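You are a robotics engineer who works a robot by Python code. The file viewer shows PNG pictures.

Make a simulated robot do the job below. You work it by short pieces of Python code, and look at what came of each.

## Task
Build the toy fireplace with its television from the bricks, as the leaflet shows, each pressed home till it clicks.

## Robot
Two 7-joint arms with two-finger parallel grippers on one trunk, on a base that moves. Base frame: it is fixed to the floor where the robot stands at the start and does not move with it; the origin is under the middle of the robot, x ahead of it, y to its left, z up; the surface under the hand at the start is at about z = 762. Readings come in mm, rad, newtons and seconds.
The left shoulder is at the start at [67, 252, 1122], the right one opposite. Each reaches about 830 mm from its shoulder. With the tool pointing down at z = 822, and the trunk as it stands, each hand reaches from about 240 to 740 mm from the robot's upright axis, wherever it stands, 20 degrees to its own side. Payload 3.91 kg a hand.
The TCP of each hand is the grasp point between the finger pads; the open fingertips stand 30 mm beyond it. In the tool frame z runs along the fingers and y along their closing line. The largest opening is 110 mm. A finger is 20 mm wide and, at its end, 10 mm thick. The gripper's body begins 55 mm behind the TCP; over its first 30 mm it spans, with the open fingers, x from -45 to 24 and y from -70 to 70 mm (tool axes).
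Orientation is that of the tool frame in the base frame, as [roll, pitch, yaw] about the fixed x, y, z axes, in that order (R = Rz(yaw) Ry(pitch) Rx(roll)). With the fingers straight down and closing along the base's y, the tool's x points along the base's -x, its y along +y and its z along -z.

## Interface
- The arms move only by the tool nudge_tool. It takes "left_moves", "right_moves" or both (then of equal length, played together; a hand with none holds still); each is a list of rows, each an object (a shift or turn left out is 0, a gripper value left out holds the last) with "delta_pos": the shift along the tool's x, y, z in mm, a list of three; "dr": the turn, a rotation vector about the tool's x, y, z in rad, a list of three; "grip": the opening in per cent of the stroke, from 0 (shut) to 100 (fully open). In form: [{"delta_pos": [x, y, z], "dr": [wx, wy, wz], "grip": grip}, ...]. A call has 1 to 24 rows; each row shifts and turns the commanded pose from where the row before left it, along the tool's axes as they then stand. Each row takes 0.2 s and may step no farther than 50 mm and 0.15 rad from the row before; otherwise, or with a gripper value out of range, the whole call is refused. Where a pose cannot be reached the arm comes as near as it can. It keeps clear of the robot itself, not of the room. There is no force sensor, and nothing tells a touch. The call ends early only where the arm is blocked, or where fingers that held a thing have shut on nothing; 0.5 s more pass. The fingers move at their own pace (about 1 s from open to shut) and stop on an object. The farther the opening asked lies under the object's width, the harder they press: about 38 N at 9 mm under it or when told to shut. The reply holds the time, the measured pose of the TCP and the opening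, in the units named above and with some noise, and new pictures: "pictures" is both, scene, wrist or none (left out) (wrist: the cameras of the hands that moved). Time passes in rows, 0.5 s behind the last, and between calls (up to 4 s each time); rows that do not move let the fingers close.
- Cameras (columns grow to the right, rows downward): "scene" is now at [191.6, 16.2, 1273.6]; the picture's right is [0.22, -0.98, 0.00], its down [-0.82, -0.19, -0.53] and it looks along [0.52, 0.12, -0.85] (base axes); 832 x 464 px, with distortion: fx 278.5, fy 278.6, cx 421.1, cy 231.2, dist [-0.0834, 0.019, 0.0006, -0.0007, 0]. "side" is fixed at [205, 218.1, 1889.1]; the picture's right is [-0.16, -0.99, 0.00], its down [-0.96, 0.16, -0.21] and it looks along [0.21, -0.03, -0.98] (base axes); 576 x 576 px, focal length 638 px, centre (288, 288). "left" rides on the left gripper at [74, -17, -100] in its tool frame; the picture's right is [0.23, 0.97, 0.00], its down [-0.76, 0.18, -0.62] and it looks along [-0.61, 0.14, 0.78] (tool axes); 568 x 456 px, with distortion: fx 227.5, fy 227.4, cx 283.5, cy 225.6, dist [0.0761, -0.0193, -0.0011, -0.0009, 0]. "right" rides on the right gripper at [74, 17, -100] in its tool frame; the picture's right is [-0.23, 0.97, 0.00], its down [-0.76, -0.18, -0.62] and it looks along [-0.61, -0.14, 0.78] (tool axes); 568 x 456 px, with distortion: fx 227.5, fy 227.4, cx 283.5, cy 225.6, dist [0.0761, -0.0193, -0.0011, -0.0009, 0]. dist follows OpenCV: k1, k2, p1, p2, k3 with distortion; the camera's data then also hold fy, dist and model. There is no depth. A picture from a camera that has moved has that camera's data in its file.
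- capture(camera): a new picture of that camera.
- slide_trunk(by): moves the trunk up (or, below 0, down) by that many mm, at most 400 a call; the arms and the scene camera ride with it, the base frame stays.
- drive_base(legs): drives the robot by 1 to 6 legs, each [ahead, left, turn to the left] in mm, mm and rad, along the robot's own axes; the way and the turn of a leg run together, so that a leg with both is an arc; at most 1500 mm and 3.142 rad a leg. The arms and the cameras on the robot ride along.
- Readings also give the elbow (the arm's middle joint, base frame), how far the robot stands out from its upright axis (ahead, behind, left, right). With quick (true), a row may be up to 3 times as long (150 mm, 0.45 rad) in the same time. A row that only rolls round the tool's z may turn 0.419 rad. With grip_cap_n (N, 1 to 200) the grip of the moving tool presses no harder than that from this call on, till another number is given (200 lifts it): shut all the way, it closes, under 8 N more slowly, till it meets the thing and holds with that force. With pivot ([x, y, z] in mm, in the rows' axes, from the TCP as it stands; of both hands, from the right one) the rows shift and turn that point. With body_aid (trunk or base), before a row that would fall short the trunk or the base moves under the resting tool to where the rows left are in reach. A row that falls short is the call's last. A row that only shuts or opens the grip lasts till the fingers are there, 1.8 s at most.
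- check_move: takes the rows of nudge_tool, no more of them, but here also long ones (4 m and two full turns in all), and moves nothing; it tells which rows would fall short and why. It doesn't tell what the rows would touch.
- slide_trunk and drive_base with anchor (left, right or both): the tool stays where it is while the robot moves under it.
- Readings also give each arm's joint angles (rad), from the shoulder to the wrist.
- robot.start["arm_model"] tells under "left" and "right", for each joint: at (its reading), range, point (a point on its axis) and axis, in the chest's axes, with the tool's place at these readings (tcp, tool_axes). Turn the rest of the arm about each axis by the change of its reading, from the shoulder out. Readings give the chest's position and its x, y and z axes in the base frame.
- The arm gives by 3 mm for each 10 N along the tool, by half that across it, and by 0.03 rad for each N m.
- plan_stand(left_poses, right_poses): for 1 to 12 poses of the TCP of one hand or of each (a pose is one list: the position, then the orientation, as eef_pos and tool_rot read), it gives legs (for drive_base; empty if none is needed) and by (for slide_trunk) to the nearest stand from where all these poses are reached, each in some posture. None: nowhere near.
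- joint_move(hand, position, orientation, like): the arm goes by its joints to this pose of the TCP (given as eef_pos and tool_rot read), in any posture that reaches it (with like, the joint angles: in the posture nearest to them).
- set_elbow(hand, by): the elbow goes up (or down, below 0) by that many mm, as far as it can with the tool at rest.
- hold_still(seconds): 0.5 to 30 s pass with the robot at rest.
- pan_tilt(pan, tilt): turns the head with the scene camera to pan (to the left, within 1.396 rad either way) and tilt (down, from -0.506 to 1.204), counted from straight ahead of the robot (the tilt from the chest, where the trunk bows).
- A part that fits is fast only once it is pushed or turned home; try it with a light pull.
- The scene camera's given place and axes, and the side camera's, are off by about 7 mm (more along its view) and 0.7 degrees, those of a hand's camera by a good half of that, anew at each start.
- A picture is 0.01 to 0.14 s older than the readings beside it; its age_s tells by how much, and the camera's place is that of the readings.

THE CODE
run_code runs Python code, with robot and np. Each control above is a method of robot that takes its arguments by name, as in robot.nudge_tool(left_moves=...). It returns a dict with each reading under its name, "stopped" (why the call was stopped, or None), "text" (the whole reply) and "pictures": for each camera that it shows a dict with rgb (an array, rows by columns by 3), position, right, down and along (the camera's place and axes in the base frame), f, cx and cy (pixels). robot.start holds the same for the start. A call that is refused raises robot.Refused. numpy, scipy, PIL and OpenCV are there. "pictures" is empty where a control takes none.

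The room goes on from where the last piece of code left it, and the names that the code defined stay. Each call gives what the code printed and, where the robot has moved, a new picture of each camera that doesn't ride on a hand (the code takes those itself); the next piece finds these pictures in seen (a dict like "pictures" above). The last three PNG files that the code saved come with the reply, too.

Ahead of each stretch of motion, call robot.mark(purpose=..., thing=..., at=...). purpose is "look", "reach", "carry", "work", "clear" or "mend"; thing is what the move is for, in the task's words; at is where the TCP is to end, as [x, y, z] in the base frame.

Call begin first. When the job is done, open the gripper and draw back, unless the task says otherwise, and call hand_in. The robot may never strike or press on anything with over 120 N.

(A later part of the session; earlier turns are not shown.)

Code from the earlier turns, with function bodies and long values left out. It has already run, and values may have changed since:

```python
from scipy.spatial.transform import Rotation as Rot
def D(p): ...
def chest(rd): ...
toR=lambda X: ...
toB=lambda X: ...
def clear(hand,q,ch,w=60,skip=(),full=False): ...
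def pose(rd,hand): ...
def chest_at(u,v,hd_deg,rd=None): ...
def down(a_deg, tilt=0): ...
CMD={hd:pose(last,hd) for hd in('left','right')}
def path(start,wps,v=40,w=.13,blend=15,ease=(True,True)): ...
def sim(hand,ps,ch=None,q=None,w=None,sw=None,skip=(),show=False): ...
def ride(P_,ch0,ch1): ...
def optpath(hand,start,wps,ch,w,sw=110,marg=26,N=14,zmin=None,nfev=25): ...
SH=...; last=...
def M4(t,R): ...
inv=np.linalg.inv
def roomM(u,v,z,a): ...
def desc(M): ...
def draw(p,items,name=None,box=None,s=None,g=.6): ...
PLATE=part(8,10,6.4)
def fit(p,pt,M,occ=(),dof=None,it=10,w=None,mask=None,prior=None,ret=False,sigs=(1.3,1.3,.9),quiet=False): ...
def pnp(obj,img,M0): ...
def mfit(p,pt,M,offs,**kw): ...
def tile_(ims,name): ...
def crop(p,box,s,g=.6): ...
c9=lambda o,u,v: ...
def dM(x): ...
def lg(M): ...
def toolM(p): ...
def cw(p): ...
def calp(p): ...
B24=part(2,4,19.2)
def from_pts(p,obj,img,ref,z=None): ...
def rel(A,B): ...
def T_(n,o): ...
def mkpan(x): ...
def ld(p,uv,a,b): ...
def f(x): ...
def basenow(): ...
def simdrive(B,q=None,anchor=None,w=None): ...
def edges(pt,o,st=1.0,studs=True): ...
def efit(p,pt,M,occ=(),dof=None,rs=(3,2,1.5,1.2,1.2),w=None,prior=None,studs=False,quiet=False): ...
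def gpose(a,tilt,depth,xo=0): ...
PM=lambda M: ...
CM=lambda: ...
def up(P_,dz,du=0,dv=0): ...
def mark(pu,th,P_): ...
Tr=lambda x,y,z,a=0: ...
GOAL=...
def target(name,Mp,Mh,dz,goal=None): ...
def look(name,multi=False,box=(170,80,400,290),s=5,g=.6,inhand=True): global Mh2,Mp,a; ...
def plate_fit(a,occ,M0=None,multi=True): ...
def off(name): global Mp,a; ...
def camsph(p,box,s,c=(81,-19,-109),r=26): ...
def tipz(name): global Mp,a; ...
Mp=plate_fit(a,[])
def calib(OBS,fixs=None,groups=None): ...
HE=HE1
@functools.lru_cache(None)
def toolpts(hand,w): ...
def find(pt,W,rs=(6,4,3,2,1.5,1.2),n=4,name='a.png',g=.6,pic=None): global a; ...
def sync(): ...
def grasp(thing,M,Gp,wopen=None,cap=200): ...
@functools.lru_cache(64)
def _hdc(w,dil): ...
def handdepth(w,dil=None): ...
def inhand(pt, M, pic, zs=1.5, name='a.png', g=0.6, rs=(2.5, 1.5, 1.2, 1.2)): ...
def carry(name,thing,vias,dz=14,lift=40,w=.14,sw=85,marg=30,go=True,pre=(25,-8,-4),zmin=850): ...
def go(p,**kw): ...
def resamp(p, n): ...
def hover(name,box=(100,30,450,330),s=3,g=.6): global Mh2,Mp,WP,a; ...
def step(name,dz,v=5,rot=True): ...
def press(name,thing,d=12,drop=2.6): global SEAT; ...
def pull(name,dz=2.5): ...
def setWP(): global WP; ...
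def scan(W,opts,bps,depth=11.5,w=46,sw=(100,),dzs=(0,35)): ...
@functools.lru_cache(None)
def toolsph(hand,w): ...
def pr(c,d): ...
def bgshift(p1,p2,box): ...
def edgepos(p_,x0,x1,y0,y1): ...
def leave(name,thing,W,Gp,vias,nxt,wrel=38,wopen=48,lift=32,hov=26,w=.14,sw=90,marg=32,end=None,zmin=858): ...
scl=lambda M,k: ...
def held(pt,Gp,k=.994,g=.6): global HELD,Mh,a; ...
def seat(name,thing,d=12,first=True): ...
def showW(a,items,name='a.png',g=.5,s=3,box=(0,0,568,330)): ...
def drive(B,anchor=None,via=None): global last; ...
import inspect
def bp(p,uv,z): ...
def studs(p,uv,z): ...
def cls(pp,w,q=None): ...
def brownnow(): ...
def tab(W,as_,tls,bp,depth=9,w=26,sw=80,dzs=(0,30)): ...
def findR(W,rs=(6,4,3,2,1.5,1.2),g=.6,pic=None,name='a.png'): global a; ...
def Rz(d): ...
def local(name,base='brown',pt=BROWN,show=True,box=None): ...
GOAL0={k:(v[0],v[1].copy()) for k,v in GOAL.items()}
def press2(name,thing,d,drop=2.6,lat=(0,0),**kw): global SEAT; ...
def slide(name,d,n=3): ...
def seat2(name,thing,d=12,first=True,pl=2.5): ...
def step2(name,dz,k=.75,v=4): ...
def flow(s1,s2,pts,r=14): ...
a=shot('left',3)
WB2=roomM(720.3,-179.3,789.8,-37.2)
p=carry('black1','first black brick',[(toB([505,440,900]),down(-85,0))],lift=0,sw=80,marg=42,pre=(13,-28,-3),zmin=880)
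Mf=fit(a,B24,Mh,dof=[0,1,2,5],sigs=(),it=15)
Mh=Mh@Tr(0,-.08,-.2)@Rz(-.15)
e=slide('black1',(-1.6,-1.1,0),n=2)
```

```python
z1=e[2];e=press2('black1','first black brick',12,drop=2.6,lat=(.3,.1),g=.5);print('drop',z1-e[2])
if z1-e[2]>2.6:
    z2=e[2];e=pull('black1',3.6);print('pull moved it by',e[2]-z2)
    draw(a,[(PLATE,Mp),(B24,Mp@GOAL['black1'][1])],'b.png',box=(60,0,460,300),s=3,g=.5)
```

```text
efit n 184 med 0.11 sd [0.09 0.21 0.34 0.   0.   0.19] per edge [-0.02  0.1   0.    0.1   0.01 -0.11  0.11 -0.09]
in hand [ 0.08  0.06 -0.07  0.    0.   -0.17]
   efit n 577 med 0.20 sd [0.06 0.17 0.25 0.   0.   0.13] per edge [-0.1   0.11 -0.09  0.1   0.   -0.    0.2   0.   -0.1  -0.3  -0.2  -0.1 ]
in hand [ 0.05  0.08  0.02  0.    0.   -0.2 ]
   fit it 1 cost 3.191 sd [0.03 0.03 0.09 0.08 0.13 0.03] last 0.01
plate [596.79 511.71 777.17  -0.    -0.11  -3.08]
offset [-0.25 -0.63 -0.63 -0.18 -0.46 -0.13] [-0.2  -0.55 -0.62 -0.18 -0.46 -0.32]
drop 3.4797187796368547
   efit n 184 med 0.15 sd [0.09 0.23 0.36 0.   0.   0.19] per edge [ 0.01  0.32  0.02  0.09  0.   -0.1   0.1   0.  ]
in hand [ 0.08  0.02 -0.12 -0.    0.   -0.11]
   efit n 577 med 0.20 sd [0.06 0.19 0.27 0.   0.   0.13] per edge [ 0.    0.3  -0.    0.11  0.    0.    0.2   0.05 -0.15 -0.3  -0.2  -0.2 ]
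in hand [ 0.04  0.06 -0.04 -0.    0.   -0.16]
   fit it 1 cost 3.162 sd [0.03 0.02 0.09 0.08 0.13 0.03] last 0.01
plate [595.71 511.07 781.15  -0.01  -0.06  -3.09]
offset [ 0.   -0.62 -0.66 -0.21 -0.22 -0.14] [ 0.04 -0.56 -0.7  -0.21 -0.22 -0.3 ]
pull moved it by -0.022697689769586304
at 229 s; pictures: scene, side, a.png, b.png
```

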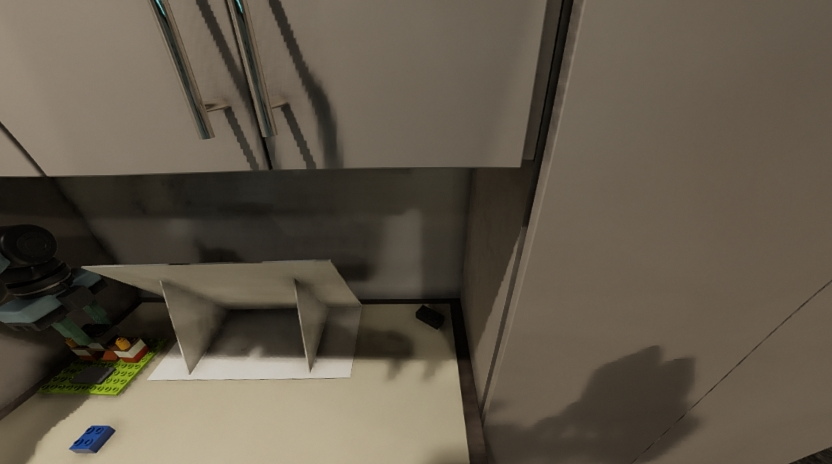

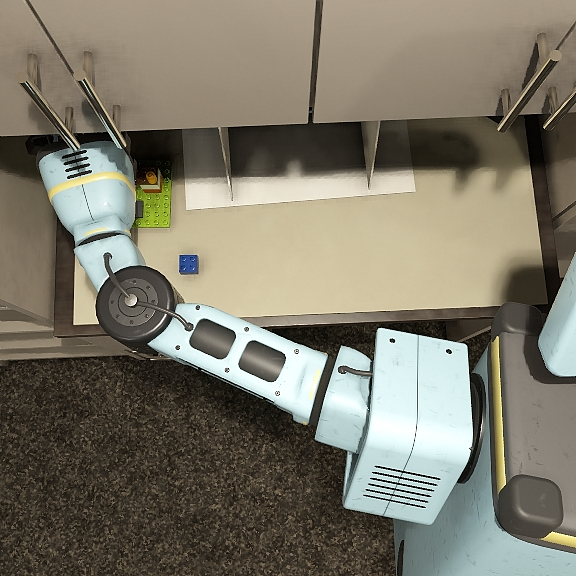

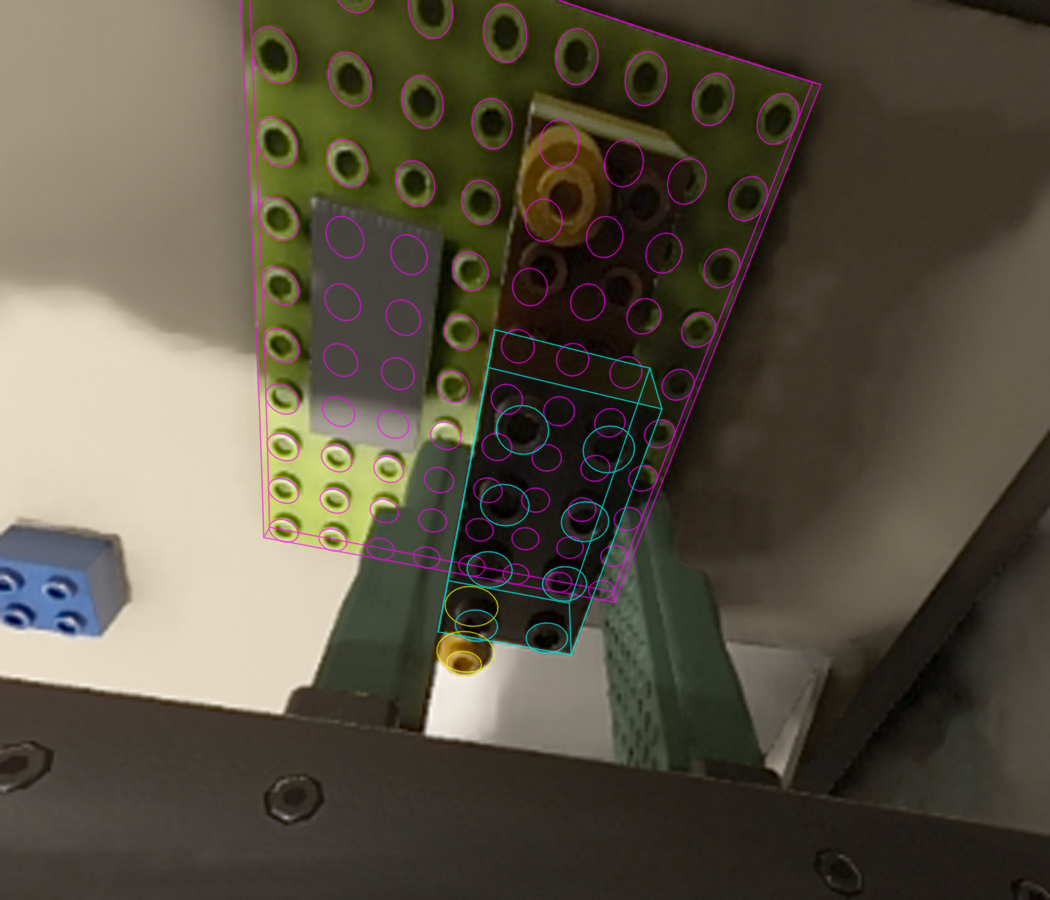

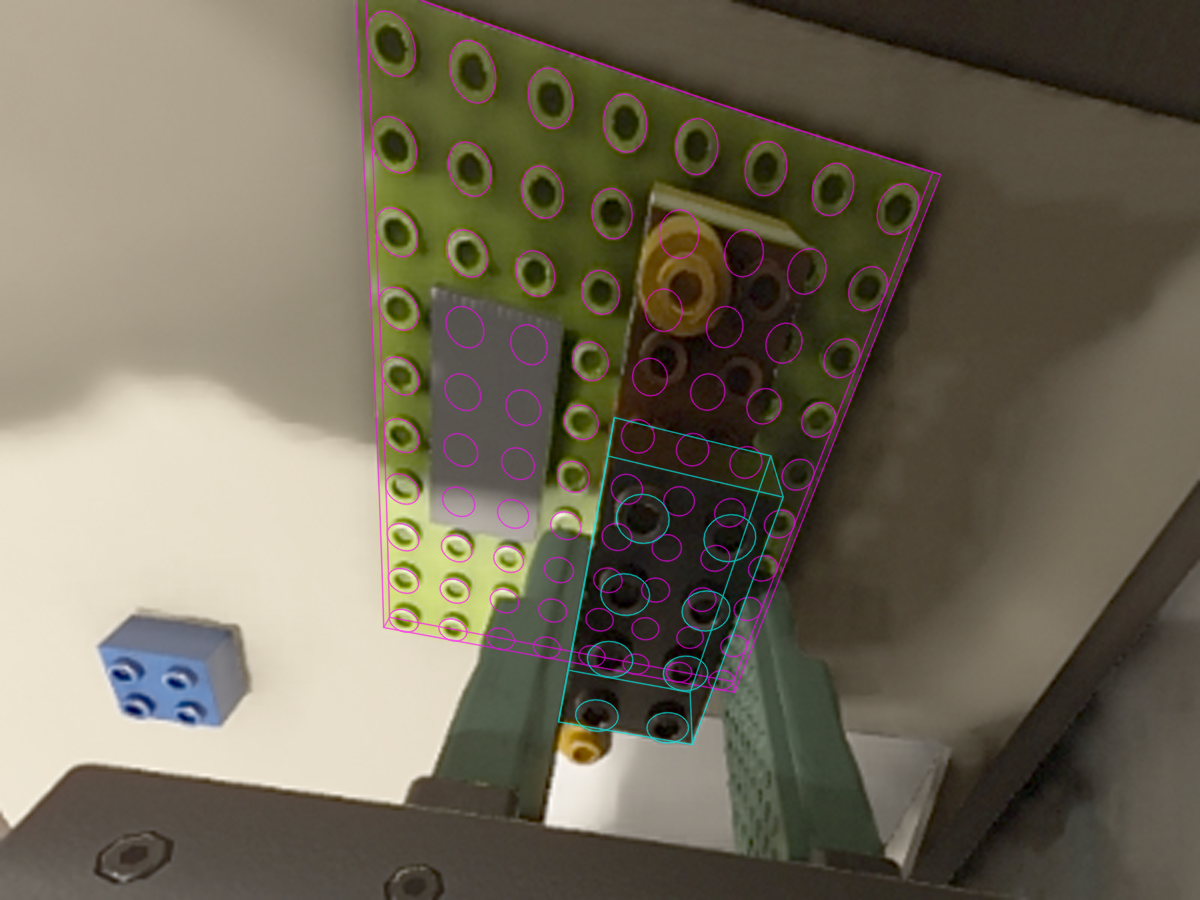

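```python
WP=roomM(596,511.5,777.2,-3.1)
B6=(46,-488,-14.5)
scan(WB2,[(0,6),(0,9),(0,12),(0,15)],[B6],depth=12,w=78,sw=(95,))
GK2=gpose(0,9,12.5)
endp=(toB([505,450,900]),down(-55,6))
do,q=leave('black1','first black brick',WB2,GK2,[],'second black brick',wrel=39,wopen=78,lift=36,sw=80,marg=40,zmin=898,end=endp)
pp=inspect.getclosurevars(do).nonlocals['p'];cls(pp,78)
q2=simdrive(B6,q,w=78);ch2=chest_at(*B6);e2=ride(endp,chest(last),ch2);print(toR(e2[0]))
hv=up(PM(WB2@GK2),29,-3,2);o=optpath('left',e2,[up(hv,18,-10,8)],ch2,78,sw=85,marg=38,N=8,zmin=852);p2=path(e2,o+[hv],v=42,blend=10)
q3=sim('left',p2+[PM(WB2@GK2)],ch=ch2,q=q2,w=78,show=True);print(sorted(clear('left',q3,ch2,78,full=True))[:4])
```

```text
0   6   31/551
   0   9   32/544
   0  12   32/538
   0  15   30/531
n 8 worst (28.2, 'left', 'cam', 0) bad [] q [ 1.34  1.9  -1.21  1.66  1.86 -1.17 -0.98] sw 68
[[608. 600. 572. 552. 535. 519. 510. 505.]
 [510. 501. 486. 476. 467. 458. 453. 450.]
 [892. 908. 902. 899. 899. 900. 900. 900.]]
[(28, 'left', 'cam'), (37, 'left', 'cam'), (38, 'panel', 'motor'), (41, 'panel', 'motor'), (47, 'panel', 'motor'), (55, 'panel', 'motor'), (61, 'panel', 'motor'), (64, 'panel', 'motor')]
drive (51.198196142197844, 'panel', 'body', np.float64(0.2)) (154.34714426657172, 'right', 'wrist', np.float64(0.0)) bad 0
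[505.65  71.83 900.  ]
0 True [ 1.33  1.9  -1.19  1.7   1.84 -1.16 -0.91] 68 (56.80281479276911, 'panel', 'body')
1 True [ 1.32  1.87 -1.15  1.77  1.78 -1.15 -0.78] 70 (48.56553331365217, 'strut', 'tip')
2 True [ 1.31  1.82 -1.1   1.84  1.7  -1.16 -0.6 ] 73 (43.39824768226082, 'panel', 'body')
3 True [ 1.3   1.74 -1.05  1.88  1.61 -1.2  -0.43] 76 (33.833752277822654, 'panel', 'body')
4 True [ 1.31  1.64 -1.    1.89  1.53 -1.26 -0.28] 81 (37.46953143398366, 'panel', 'wrist')
5 True [ 1.33  1.51 -0.97  1.85  1.46 -1.33 -0.19] 87 (40.28517810546276, 'panel', 'wrist')
6 True [ 1.36  1.38 -0.95  1.76  1.4  -1.4  -0.13] 93 (51.016473259508885, 'panel', 'fore')
7 True [ 1.4   1.25 -0.94  1.64  1.35 -1.44 -0.11] 98 (37.77375911628121, 'panel', 'fore')
8 True [ 1.44  1.13 -0.94  1.49  1.32 -1.46 -0.14] 102 (33.59597818382235, 'panel', 'fore')
9 True [ 1.46  1.06 -0.95  1.39  1.31 -1.44 -0.16] 104 (36.73979961127904, 'right', 'body')
10 True [ 1.46  1.03 -0.96  1.36  1.29 -1.43 -0.17] 104 (32.517692810954514, 'right', 'body')
11 True [ 1.42  1.   -0.97  1.31  1.27 -1.37 -0.19] 103 (30.5913354143093, 'right', 'body')
n 12 worst (30.6, 'right', 'body', 11) bad [] q [ 1.42  1.   -0.97  1.31  1.27 -1.37 -0.19] sw 103
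[(30.5913354143093, 'right', 'body'), (38.41481476012052, 'wall', 'motor'), (46.57159546736008, 'panel', 'fore'), (95.49739166204256, 'table', 'body')]
at 229 s; pictures: none, as the robot has not moved
```

```python
endp=(toB([505,450,905]),down(-55,6))
do,q=leave('black1','first black brick',WB2,GK2,[],'second black brick',wrel=41,wopen=78,lift=48,sw=80,marg=40,zmin=908,end=endp)
pp=inspect.getclosurevars(do).nonlocals['p'];cls(pp,78);simdrive(B6,q,w=78)
do();drive(B6)
hv=up(PM(WB2@GK2),29,-3,2);o=optpath('left',CMD['left'],[up(hv,18,-10,8)],chest(last),78,sw=85,marg=40,N=8,zmin=852);p2=path(CMD['left'],o+[hv],v=42,blend=10)
q3=sim('left',p2+[PM(WB2@GK2)],w=78);cls(p2,78);
```

```text
n 8 worst (28.1, 'left', 'cam', 0) bad [] q [ 1.35  1.91 -1.2   1.66  1.86 -1.19 -0.98] sw 69
[[608. 605. 579. 556. 538. 521. 510. 505.]
 [510. 506. 490. 480. 470. 459. 453. 450.]
 [893. 918. 909. 909. 912. 913. 909. 905.]]
[(28, 'left', 'cam'), (32, 'left', 'cam'), (39, 'panel', 'motor'), (39, 'panel', 'motor'), (43, 'panel', 'motor'), (50, 'panel', 'motor'), (58, 'panel', 'motor'), (62, 'panel', 'motor')]
drive (48.7366041937848, 'panel', 'body', np.float64(0.2)) (154.34714426657172, 'right', 'wrist', np.float64(0.0)) bad 0
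t 231.6 stop None room [506.21 451.98 906.7 ] err [1.21 1.98 1.7 ] [ 0.26  0.56 -0.03] w 78.5 
 q [1.386, 1.894, -1.204, 1.648, 1.843, -1.227, -0.977] sw 70 (60.56658452346591, 'panel', 'motor') base [36.6, -118.6, -0.36] chest [82.5, -137.7, 1130.3]
t 235.4 stop None room [507.16  77.41 906.6 ] err [ 1.34  0.03 -0.07] [0.13 0.52 0.01] w 78.5 
 q [1.388, 1.894, -1.203, 1.648, 1.841, -1.229, -0.977] sw 71 (54.60300887760134, 'panel', 'body') base [-9.4, -486.0, -0.366] chest [35.8, -506.7, 1130.6]
[  46.52 -483.86  -14.37]
n 12 worst (30.6, 'right', 'body', 11) bad [] q [ 1.46  1.   -1.01  1.31  1.29 -1.36 -0.18] sw 102
[(53, 'panel', 'body'), (49, 'panel', 'body'), (43, 'strut', 'tip'), (35, 'panel', 'body'), (40, 'panel', 'wrist'), (43, 'panel', 'wrist'), (53, 'panel', 'fore'), (40, 'panel', 'fore'), (34, 'panel', 'fore'), (36, 'panel', 'fore'), (33, 'right', 'body')]
at 235 s; pictures: scene, side
```

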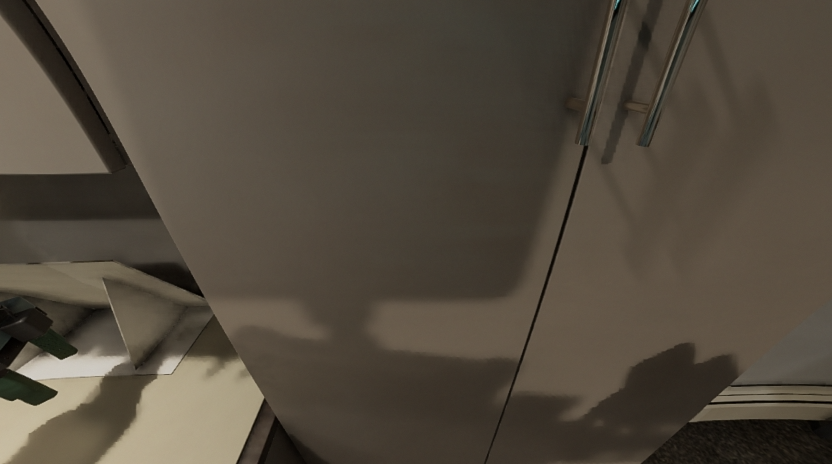

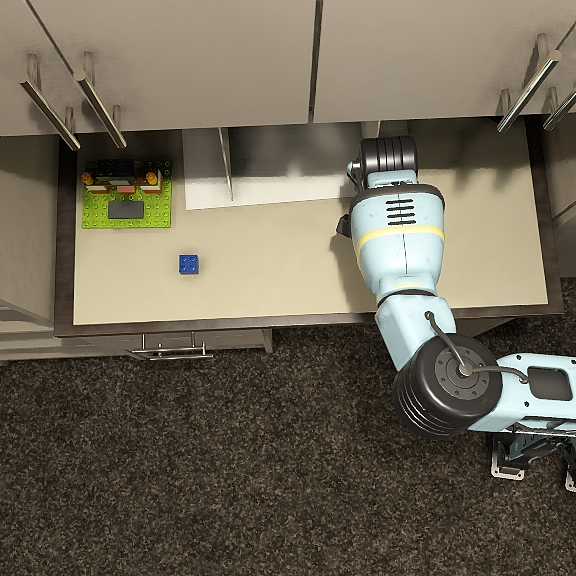

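```python
go(p2);sync();Ms=find(B24,WB2,g=.4)
```

```text
t 238.2 stop None room [ 714.87 -174.29  831.4 ] err [ 0.52  0.77 -4.53] [0.22 0.69 0.06] w 78.5 
 q [1.496, 1.028, -1.014, 1.344, 1.312, -1.421, -0.168] sw 102 (32.07734581794361, 'right', 'body') base [-9.5, -486.2, -0.366] chest [35.1, -507.5, 1131.7]
   efit n 255 med 0.21 sd [0.08 0.09 0.   0.   0.   0.23] per edge [-0.29  0.29  0.41 -0.31 -0.7  -0.1   0.19]
fixed z [ 720.07 -179.94  789.8     0.      0.    -37.3 ]
edge    [ 720.53 -180.21  788.8     0.      0.    -37.2 ]
   fit it 3 cost 1.674 sd [0.11 0.04 0.16 0.   0.   0.11] last 0.01
photo   [ 720.59 -180.23  788.43   -0.      0.    -37.23]
at 238 s; pictures: scene, side, a.png
```

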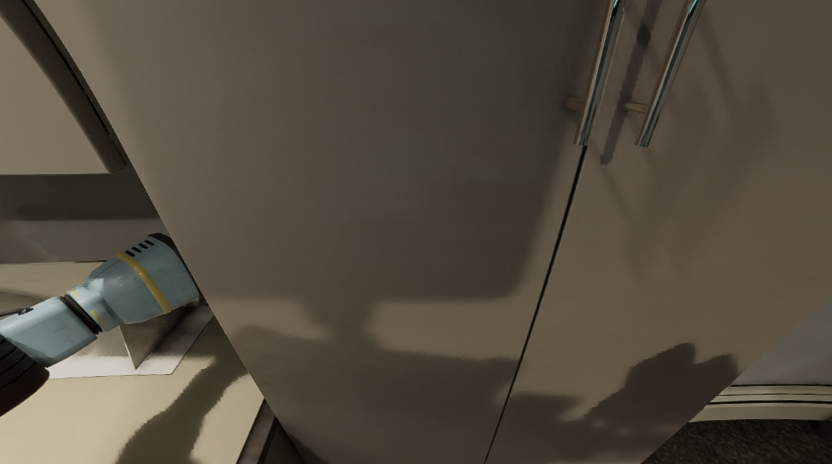

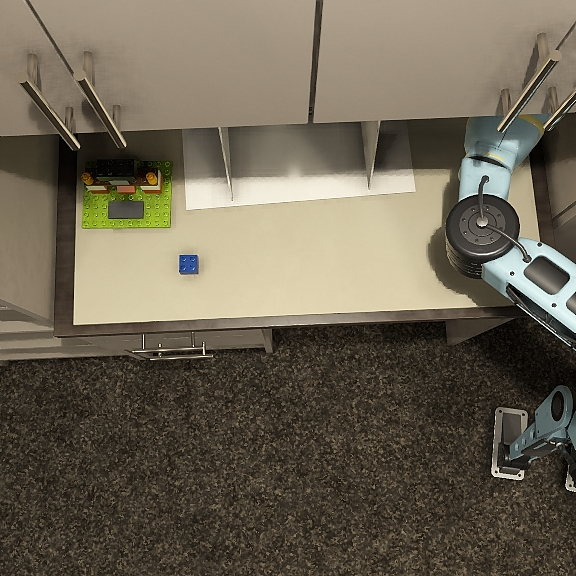

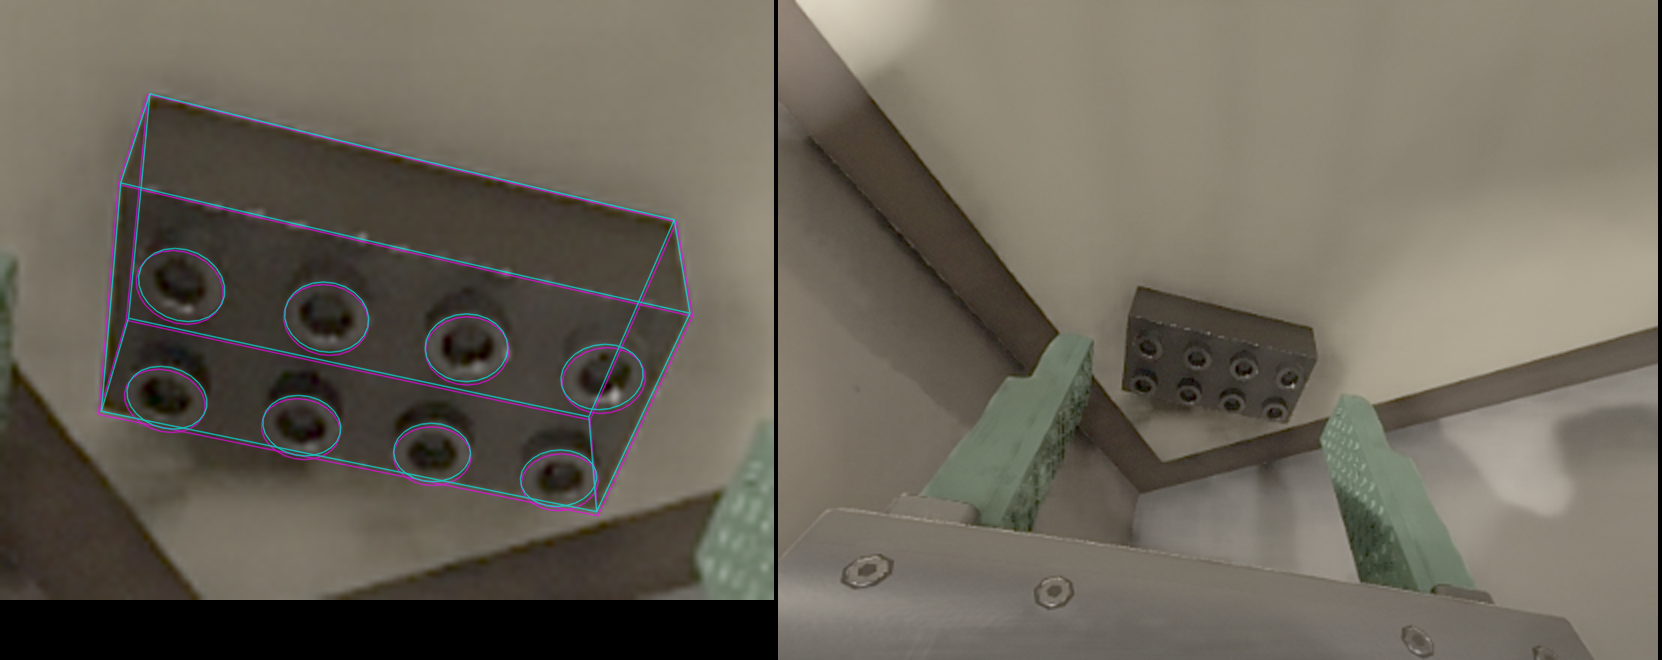

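```python
grasp('second black brick',Ms[1],GK2); held(B24,GK2,k=.996,g=.4);sync()
Mf=fit(a,B24,Mh,dof=[0,1,2,5],sigs=(),it=15);print('photo vs Mh',rel(Mh,Mf));print(desc(cw(a)@Mh),desc(M4(*pose(last,'left'))@HE@Mh))
s0=up(CMD['left'],45,-3,3)
endp=(toB([510,-80,885]),down(-25,9))
o=optpath('left',s0,[endp],chest(last),63,sw=90,marg=38,zmin=852,N=6);p=path(CMD['left'],[s0]+o,v=42,blend=10);q=cls(p,63);print(q,np.array([toR(t) for t,_ in p]).round().T)
B7=(52,-138,-14.5)
q2=simdrive(B7,q,w=63);scan(WP@GOAL['black2'][1],[(0,9)],[B7],depth=12,w=76,sw=(85,))
```

```text
grasp at [ 717.49 -176.82  806.1 ] [  2.62  -2.53 -25.3 ] [-0.2  -0.65  0.05]
n 4 worst (31.1, 'right', 'body', 3) bad [] q [ 1.45  1.01 -1.02  1.31  1.29 -1.34 -0.18] sw 101
t 240.2 stop None room [ 717.1  -177.05  806.6 ] err [-0.39 -0.23  0.5 ] [-0.25  0.54  0.19] w 62.4 
 q [1.454, 1.011, -1.018, 1.321, 1.286, -1.356, -0.171] sw 102 (30.92351249335391, 'right', 'body') base [-9.4, -486.2, -0.366] chest [35.2, -507.6, 1131.7]
   efit n 195 med 0.21 sd [0.23 0.1  0.34 0.   0.   0.21] per edge [ 0.28 -0.08  0.61 -0.01 -0.52 -0.01  0.39]
in hand [ 0.06 -0.09  0.22  0.    0.    0.13]
   efit n 585 med 0.29 sd [0.18 0.07 0.21 0.   0.   0.17] per edge [ 0.31 -0.21  0.14 -0.09 -0.24  0.1   0.6  -0.11 -0.21 -0.   -0.29  0.  ]
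in hand [ 0.13 -0.01 -0.07 -0.    0.    0.19]
vs plan [-0.25 -0.07  0.34 -0.    0.    0.19] tip corners [-14.4  -11.27]
   fit it 5 cost 1.608 sd [0.12 0.05 0.14 0.   0.   0.1 ] last 0.01
photo vs Mh [ 0.59  0.02 -0.67 -0.    0.    0.04]
[ 720.49 -178.8   790.73    0.45   -0.1   -37.  ] [ 719.91 -179.11  789.81    0.49   -0.11  -37.17]
[(32, 'right', 'body'), (34, 'right', 'body'), (37, 'panel', 'fore'), (45, 'panel', 'fore'), (56, 'panel', 'wrist'), (55, 'panel', 'wrist'), (68, 'panel', 'wrist'), (81, 'panel', 'body'), (86, 'cab', 'fore')]
[ 1.25  1.83 -1.06  2.11  1.56 -1.07  0.15] [[ 716.  711.  679.  644.  609.  575.  542.  520.  510.]
 [-176. -173. -164. -149. -133. -115.  -97.  -86.  -80.]
 [ 822.  848.  859.  865.  871.  876.  880.  884.  885.]]
drive (59.46362185855953, 'panel', 'motor', np.float64(1.0)) (158.18135795894625, 'right', 'wrist', np.float64(1.0)) bad 0
   0   9   33/586
at 240 s; pictures: scene, side, a.png
```

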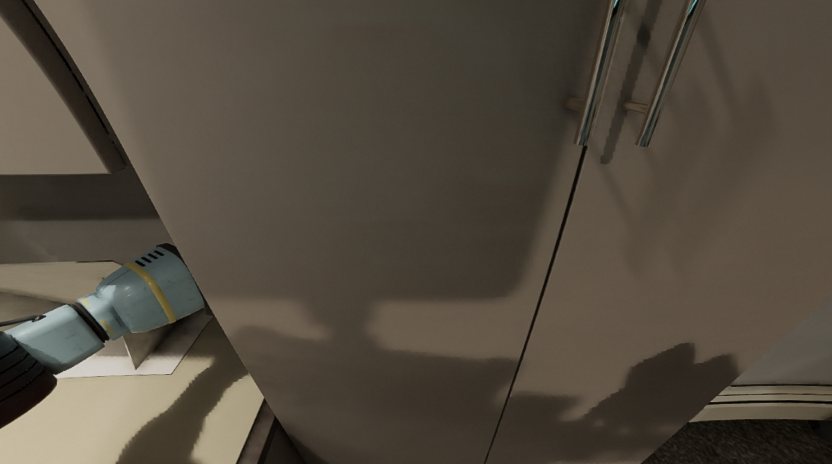

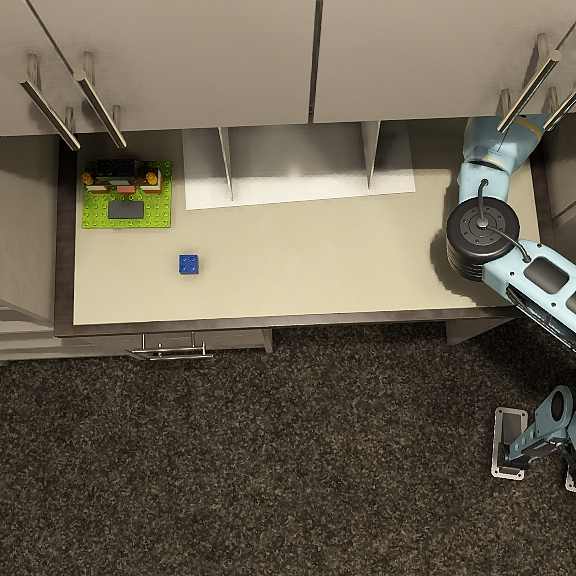

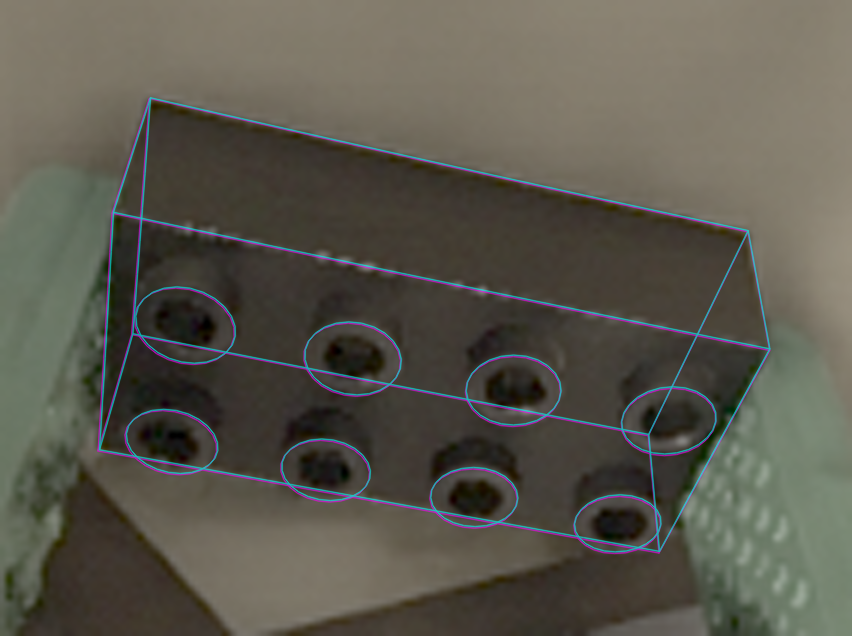

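```python
Wn=cw(a)@Mh;zv=Wn[:3,:3].T@[0,0,1];print(zv)
Mh=Mh@Tr(.25,0,-.3)@M4([0,0,0],Rot.from_rotvec([0,zv[0],0]).as_matrix());HELD=HE@Mh;print(desc(cw(a)@Mh))
mark('carry','second black brick',PM(WP@GOAL['black2'][1]@inv(HELD)))
go(p);sync();drive(B7)
p=carry('black2','second black brick',[(toB([505,440,915]),down(-10,9))],lift=0,sw=82,marg=42,pre=(13,-28,-3),zmin=885);q=cls(p,63)
print(sorted(clear('left',q,chest(last),63,full=True))[:4])
```

```text
[0.   0.01 1.  ]
[ 720.69 -178.95  790.43    0.45   -0.    -36.99]
t 242.6 stop None room [507.82 -81.37 890.2 ] err [-2.18 -1.37  5.2 ] [-0.03  0.52  0.  ] w 62.4 
 q [1.302, 1.833, -1.091, 2.119, 1.566, -1.107, 0.152] sw 73 (84.38214065904677, 'cab', 'fore') base [-9.4, -486.2, -0.366] chest [35.2, -507.6, 1132.0]
t 246.4 stop None room [516.01 262.85 889.3 ] err [-0.51  1.9   1.  ] [-0.04  0.42  0.05] w 62.4 
 q [1.302, 1.833, -1.091, 2.119, 1.566, -1.107, 0.154] sw 73 (56.71909931179633, 'panel', 'motor') base [35.5, -149.7, -0.372] chest [82.0, -167.0, 1130.2]
[  52.47 -144.63  -14.71]
n 9 worst (40.4, 'panel', 'motor', 4) bad [] q [ 1.36  1.57 -0.95  1.04  1.67 -1.35 -0.35] sw 86
n 1 worst (51.6, 'panel', 'body', 0) bad [] q [ 1.34  1.57 -0.98  1.03  1.69 -1.31 -0.35] sw 84
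[[517. 520. 524. 529. 537. 554. 577. 598. 609.]
 [279. 310. 351. 392. 433. 469. 500. 510. 511.]
 [890. 891. 893. 895. 900. 909. 920. 916. 911.]]
[(56, 'panel', 'motor'), (52, 'panel', 'motor'), (47, 'panel', 'motor'), (42, 'panel', 'motor'), (40, 'panel', 'motor'), (41, 'panel', 'motor'), (45, 'cab', 'fore'), (48, 'cab', 'fore'), (51, 'panel', 'body')]
[(51.2292138299498, 'panel', 'body'), (52.91327321870598, 'cab', 'fore'), (67.20129288299586, 'left', 'wrist'), (83.82352300959275, 'hdl', 'fore')]
at 246 s; pictures: scene, side
```

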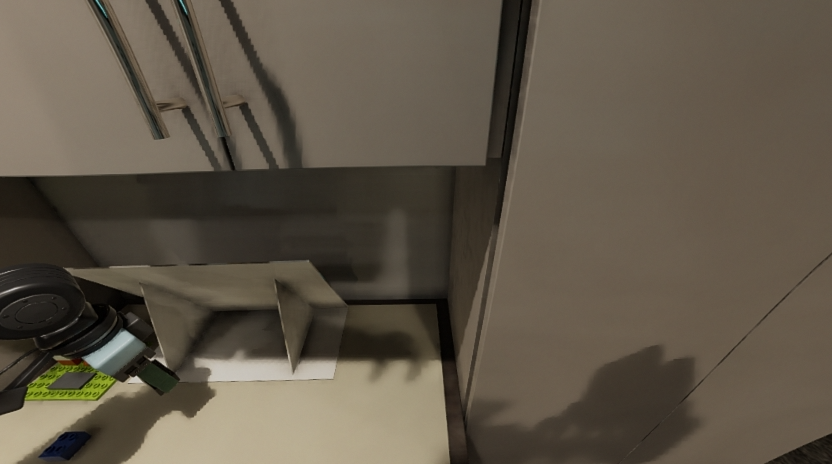

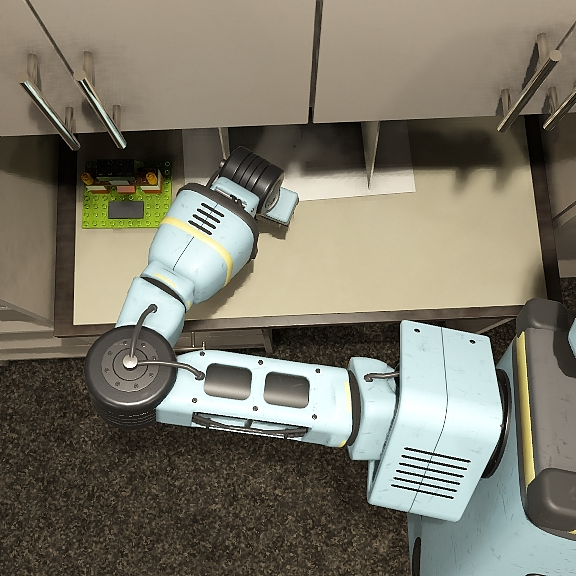

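```python
for n in('brown','yL','yR','grey','black1','black2'):GOAL[n]=(GOAL0[n][0],Tr(.4,.05,-.1)@GOAL0[n][1])
go(p);sync();e=hover('black2',box=(100,0,480,330),g=.5);local('black2',show=False);local('black2','black1',B24,box=(190,90,380,250))
Mf=fit(a,B24,Mh,dof=[0,1,2,5],sigs=(),it=15);print('photo vs Mh',rel(Mh,Mf))
```

```text
t 248.6 stop None room [607.41 511.71 912.9 ] err [-1.3   0.76  2.31] [-0.19  0.21  0.11] w 62.4 
 q [1.363, 1.576, -0.949, 1.042, 1.663, -1.358, -0.346] sw 86 (50.403793053769334, 'panel', 'body') base [35.5, -149.6, -0.372] chest [82.1, -167.2, 1129.9]
   efit n 194 med 0.30 sd [0.24 0.11 0.32 0.   0.   0.2 ] per edge [-0.2  -0.2   0.18  0.32 -0.3  -0.2   0.3 ]
in hand [-0.35 -0.11  0.52  0.    0.    0.01]
   efit n 586 med 0.25 sd [0.18 0.07 0.21 0.   0.   0.16] per edge [ 0.   -0.3  -0.    0.3  -0.   -0.    0.5  -0.15 -0.2  -0.1  -0.3   0.  ]
in hand [-0.19 -0.05  0.14 -0.    0.    0.05]
   fit it 1 cost 3.155 sd [0.03 0.03 0.13 0.12 0.2  0.03] last 0.00
plate [593.48 513.13 776.05  -0.03  -0.05  -2.77]
offset [ 1.35 -0.91 16.66  0.15  0.29 -0.25] [ 1.16 -0.95 16.8   0.15  0.29 -0.19]
  via brown [ 1.25 -0.81 16.66  0.15  0.29 -0.15]
  via brown [ 1.02 -1.23 16.66  0.15  0.29 -0.48]
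  via black1 [ 1.1  -0.94 16.66  0.15  0.29 -0.38]
  via black1 [ 1.14 -0.78 16.66  0.15  0.29 -0.46]
   fit it 4 cost 1.880 sd [0.09 0.04 0.11 0.   0.   0.07] last 0.01
photo vs Mh [-0.05 -0.07 -0.03  0.    0.    0.04]
at 249 s; pictures: scene, side, a.png, b.png
```

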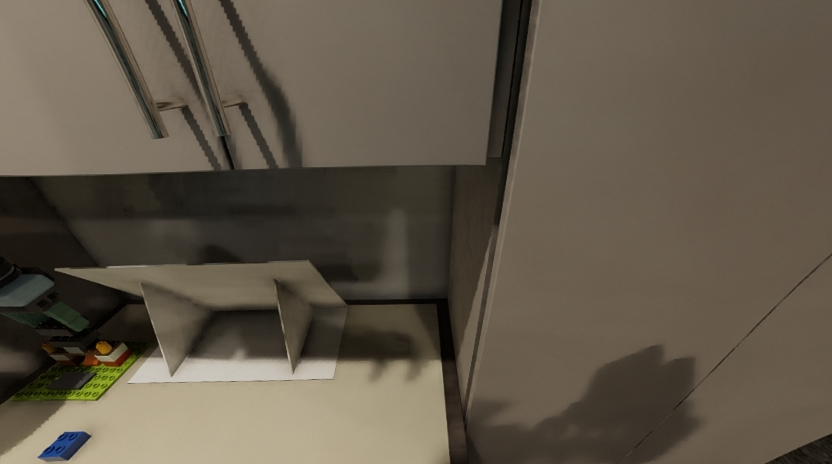

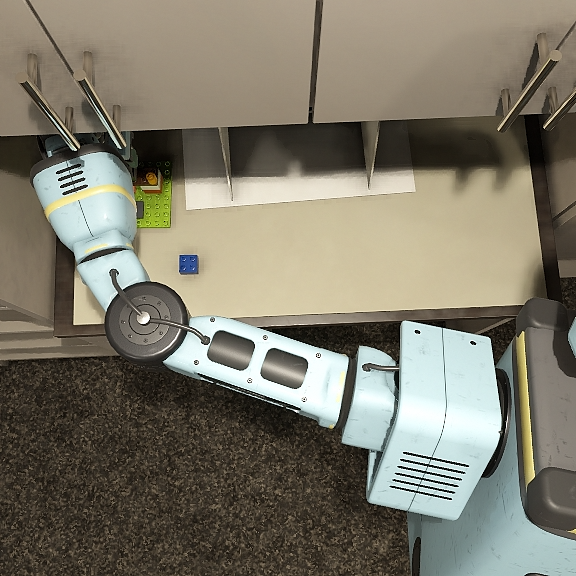

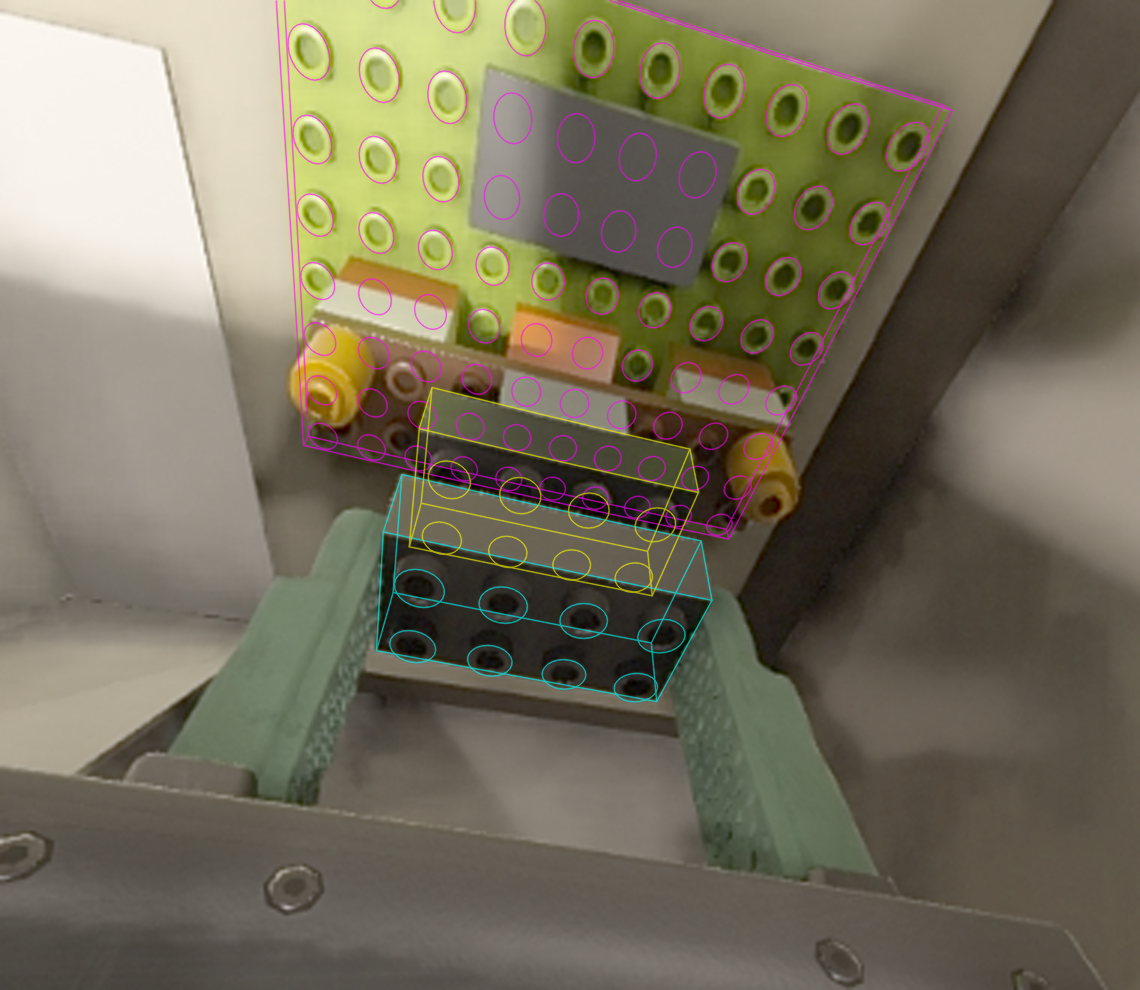

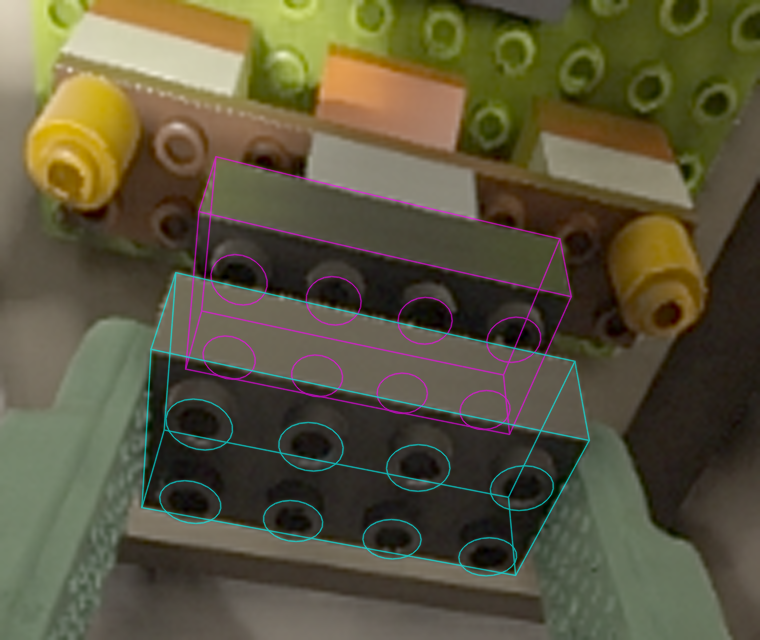

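```python
for n in('black1','black2'):GOAL[n]=(GOAL0[n][0],Tr(.62,0,-.1)@GOAL0[n][1]@Rz(.12))
WP=roomM(594,512.8,777.2,-2.8)
e=step('black2',6.8,v=8);e=step2('black2',1.7);local('black2','black1',B24,box=(190,90,380,250))
```

```text
fit it 1 cost 3.188 sd [0.03 0.03 0.12 0.1  0.17 0.03] last 0.00
plate [592.84 513.58 776.88  -0.04  -0.01  -2.75]
offset [ 1.85 -1.13  5.43  0.19  0.34  0.12] tcp [607.5 510.1 902.2]
   fit it 2 cost 3.214 sd [0.03 0.03 0.12 0.1  0.17 0.03] last 0.00
plate [592.88 513.08 777.25  -0.14   0.    -2.83]
offset [0.11 0.09 3.48 0.25 0.24 0.18] tcp [606.31 511.68 900.  ]
  via black1 [0.1  0.16 3.48 0.25 0.24 0.18]
  via black1 [-0.03  0.48  3.48  0.25  0.24  0.8 ]
at 250 s; pictures: scene, side, b.png
```

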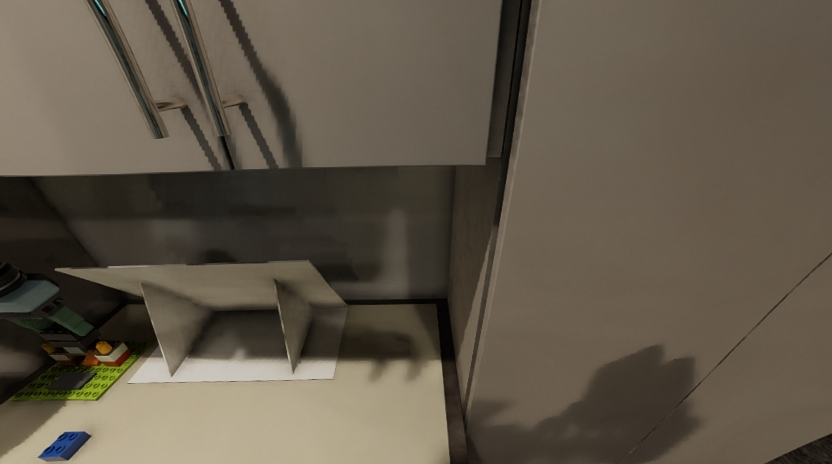

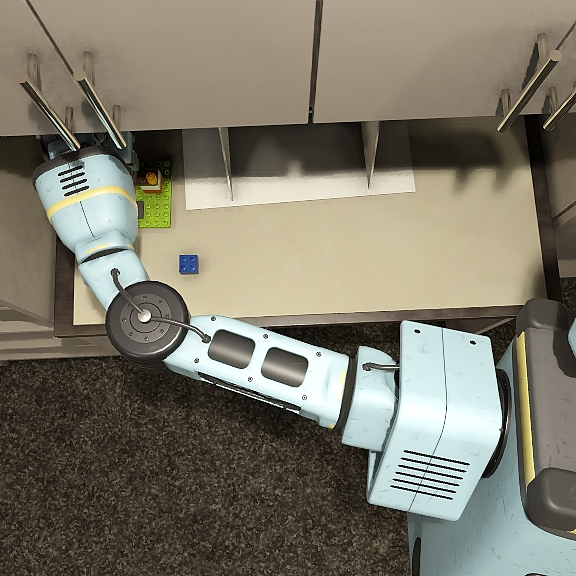

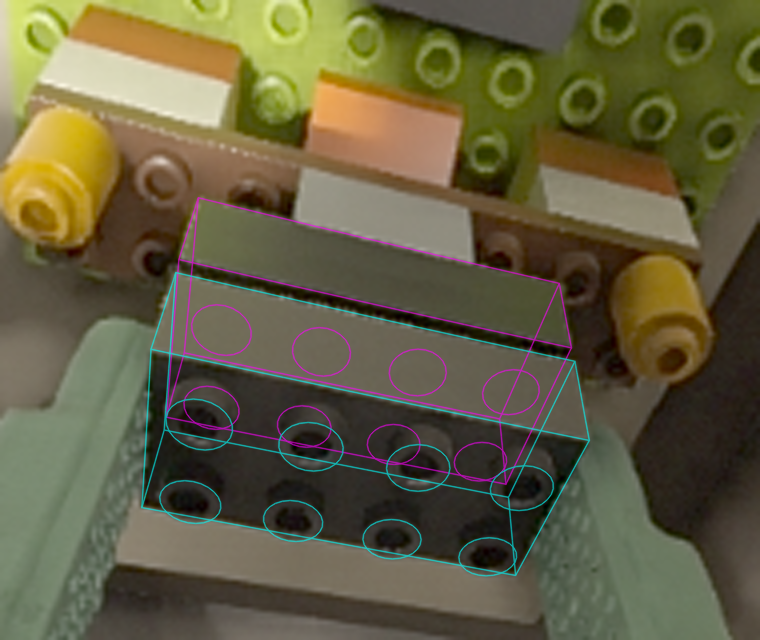

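```python
z1=e[2];e=press2('black2','second black brick',15.5,drop=2.0,g=.5);print('drop',z1-e[2])
if z1-e[2]>2.6:
    z2=e[2];e=pull('black2',3.6);print('pull moved it by',e[2]-z2)
local('black2','black1',B24,box=(190,90,380,250))
```

```text
efit n 194 med 0.30 sd [0.22 0.1  0.29 0.   0.   0.22] per edge [-0.04 -0.01  0.2  -0.   -0.19 -0.3   0.51]
in hand [-0.48 -0.11  0.57 -0.    0.   -0.  ]
   efit n 586 med 0.20 sd [0.17 0.06 0.2  0.   0.   0.15] per edge [-0.   -0.1   0.    0.1  -0.05 -0.2   0.7  -0.15 -0.2  -0.2  -0.2   0.05]
in hand [-0.45 -0.12  0.41  0.    0.   -0.03]
   fit it 1 cost 3.223 sd [0.03 0.02 0.11 0.1  0.16 0.03] last 0.01
plate [592.5  512.03 776.87  -0.07  -0.09  -2.74]
offset [ 0.37  0.39 -0.44  0.1  -0.08  0.22] [-0.09  0.27 -0.03  0.1  -0.08  0.19]
drop 3.9159883601923298
   efit n 194 med 0.30 sd [0.22 0.11 0.29 0.   0.   0.22] per edge [-0.14 -0.01  0.14  0.   -0.19 -0.29  0.51]
in hand [-0.48 -0.09  0.56 -0.    0.   -0.02]
   efit n 586 med 0.29 sd [0.18 0.07 0.2  0.   0.   0.16] per edge [-0.05 -0.1  -0.01  0.01  0.   -0.1   0.7  -0.15 -0.3  -0.2  -0.3  -0.  ]
in hand [-0.41 -0.09  0.34 -0.    0.   -0.01]
   fit it 1 cost 3.182 sd [0.03 0.02 0.11 0.1  0.16 0.03] last 0.00
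plate [591.65 513.36 781.33  -0.01  -0.02  -2.87]
offset [ 0.4   0.29 -0.33  0.13 -0.03  0.21] [-0.    0.19  0.01  0.13 -0.03  0.19]
pull moved it by 0.10278673901606794
  via black1 [ 0.29  0.22 -0.33  0.13 -0.03  0.22]
  via black1 [ 0.1   0.53 -0.33  0.13 -0.03  0.7 ]
at 253 s; pictures: scene, side, a.png, b.png
```

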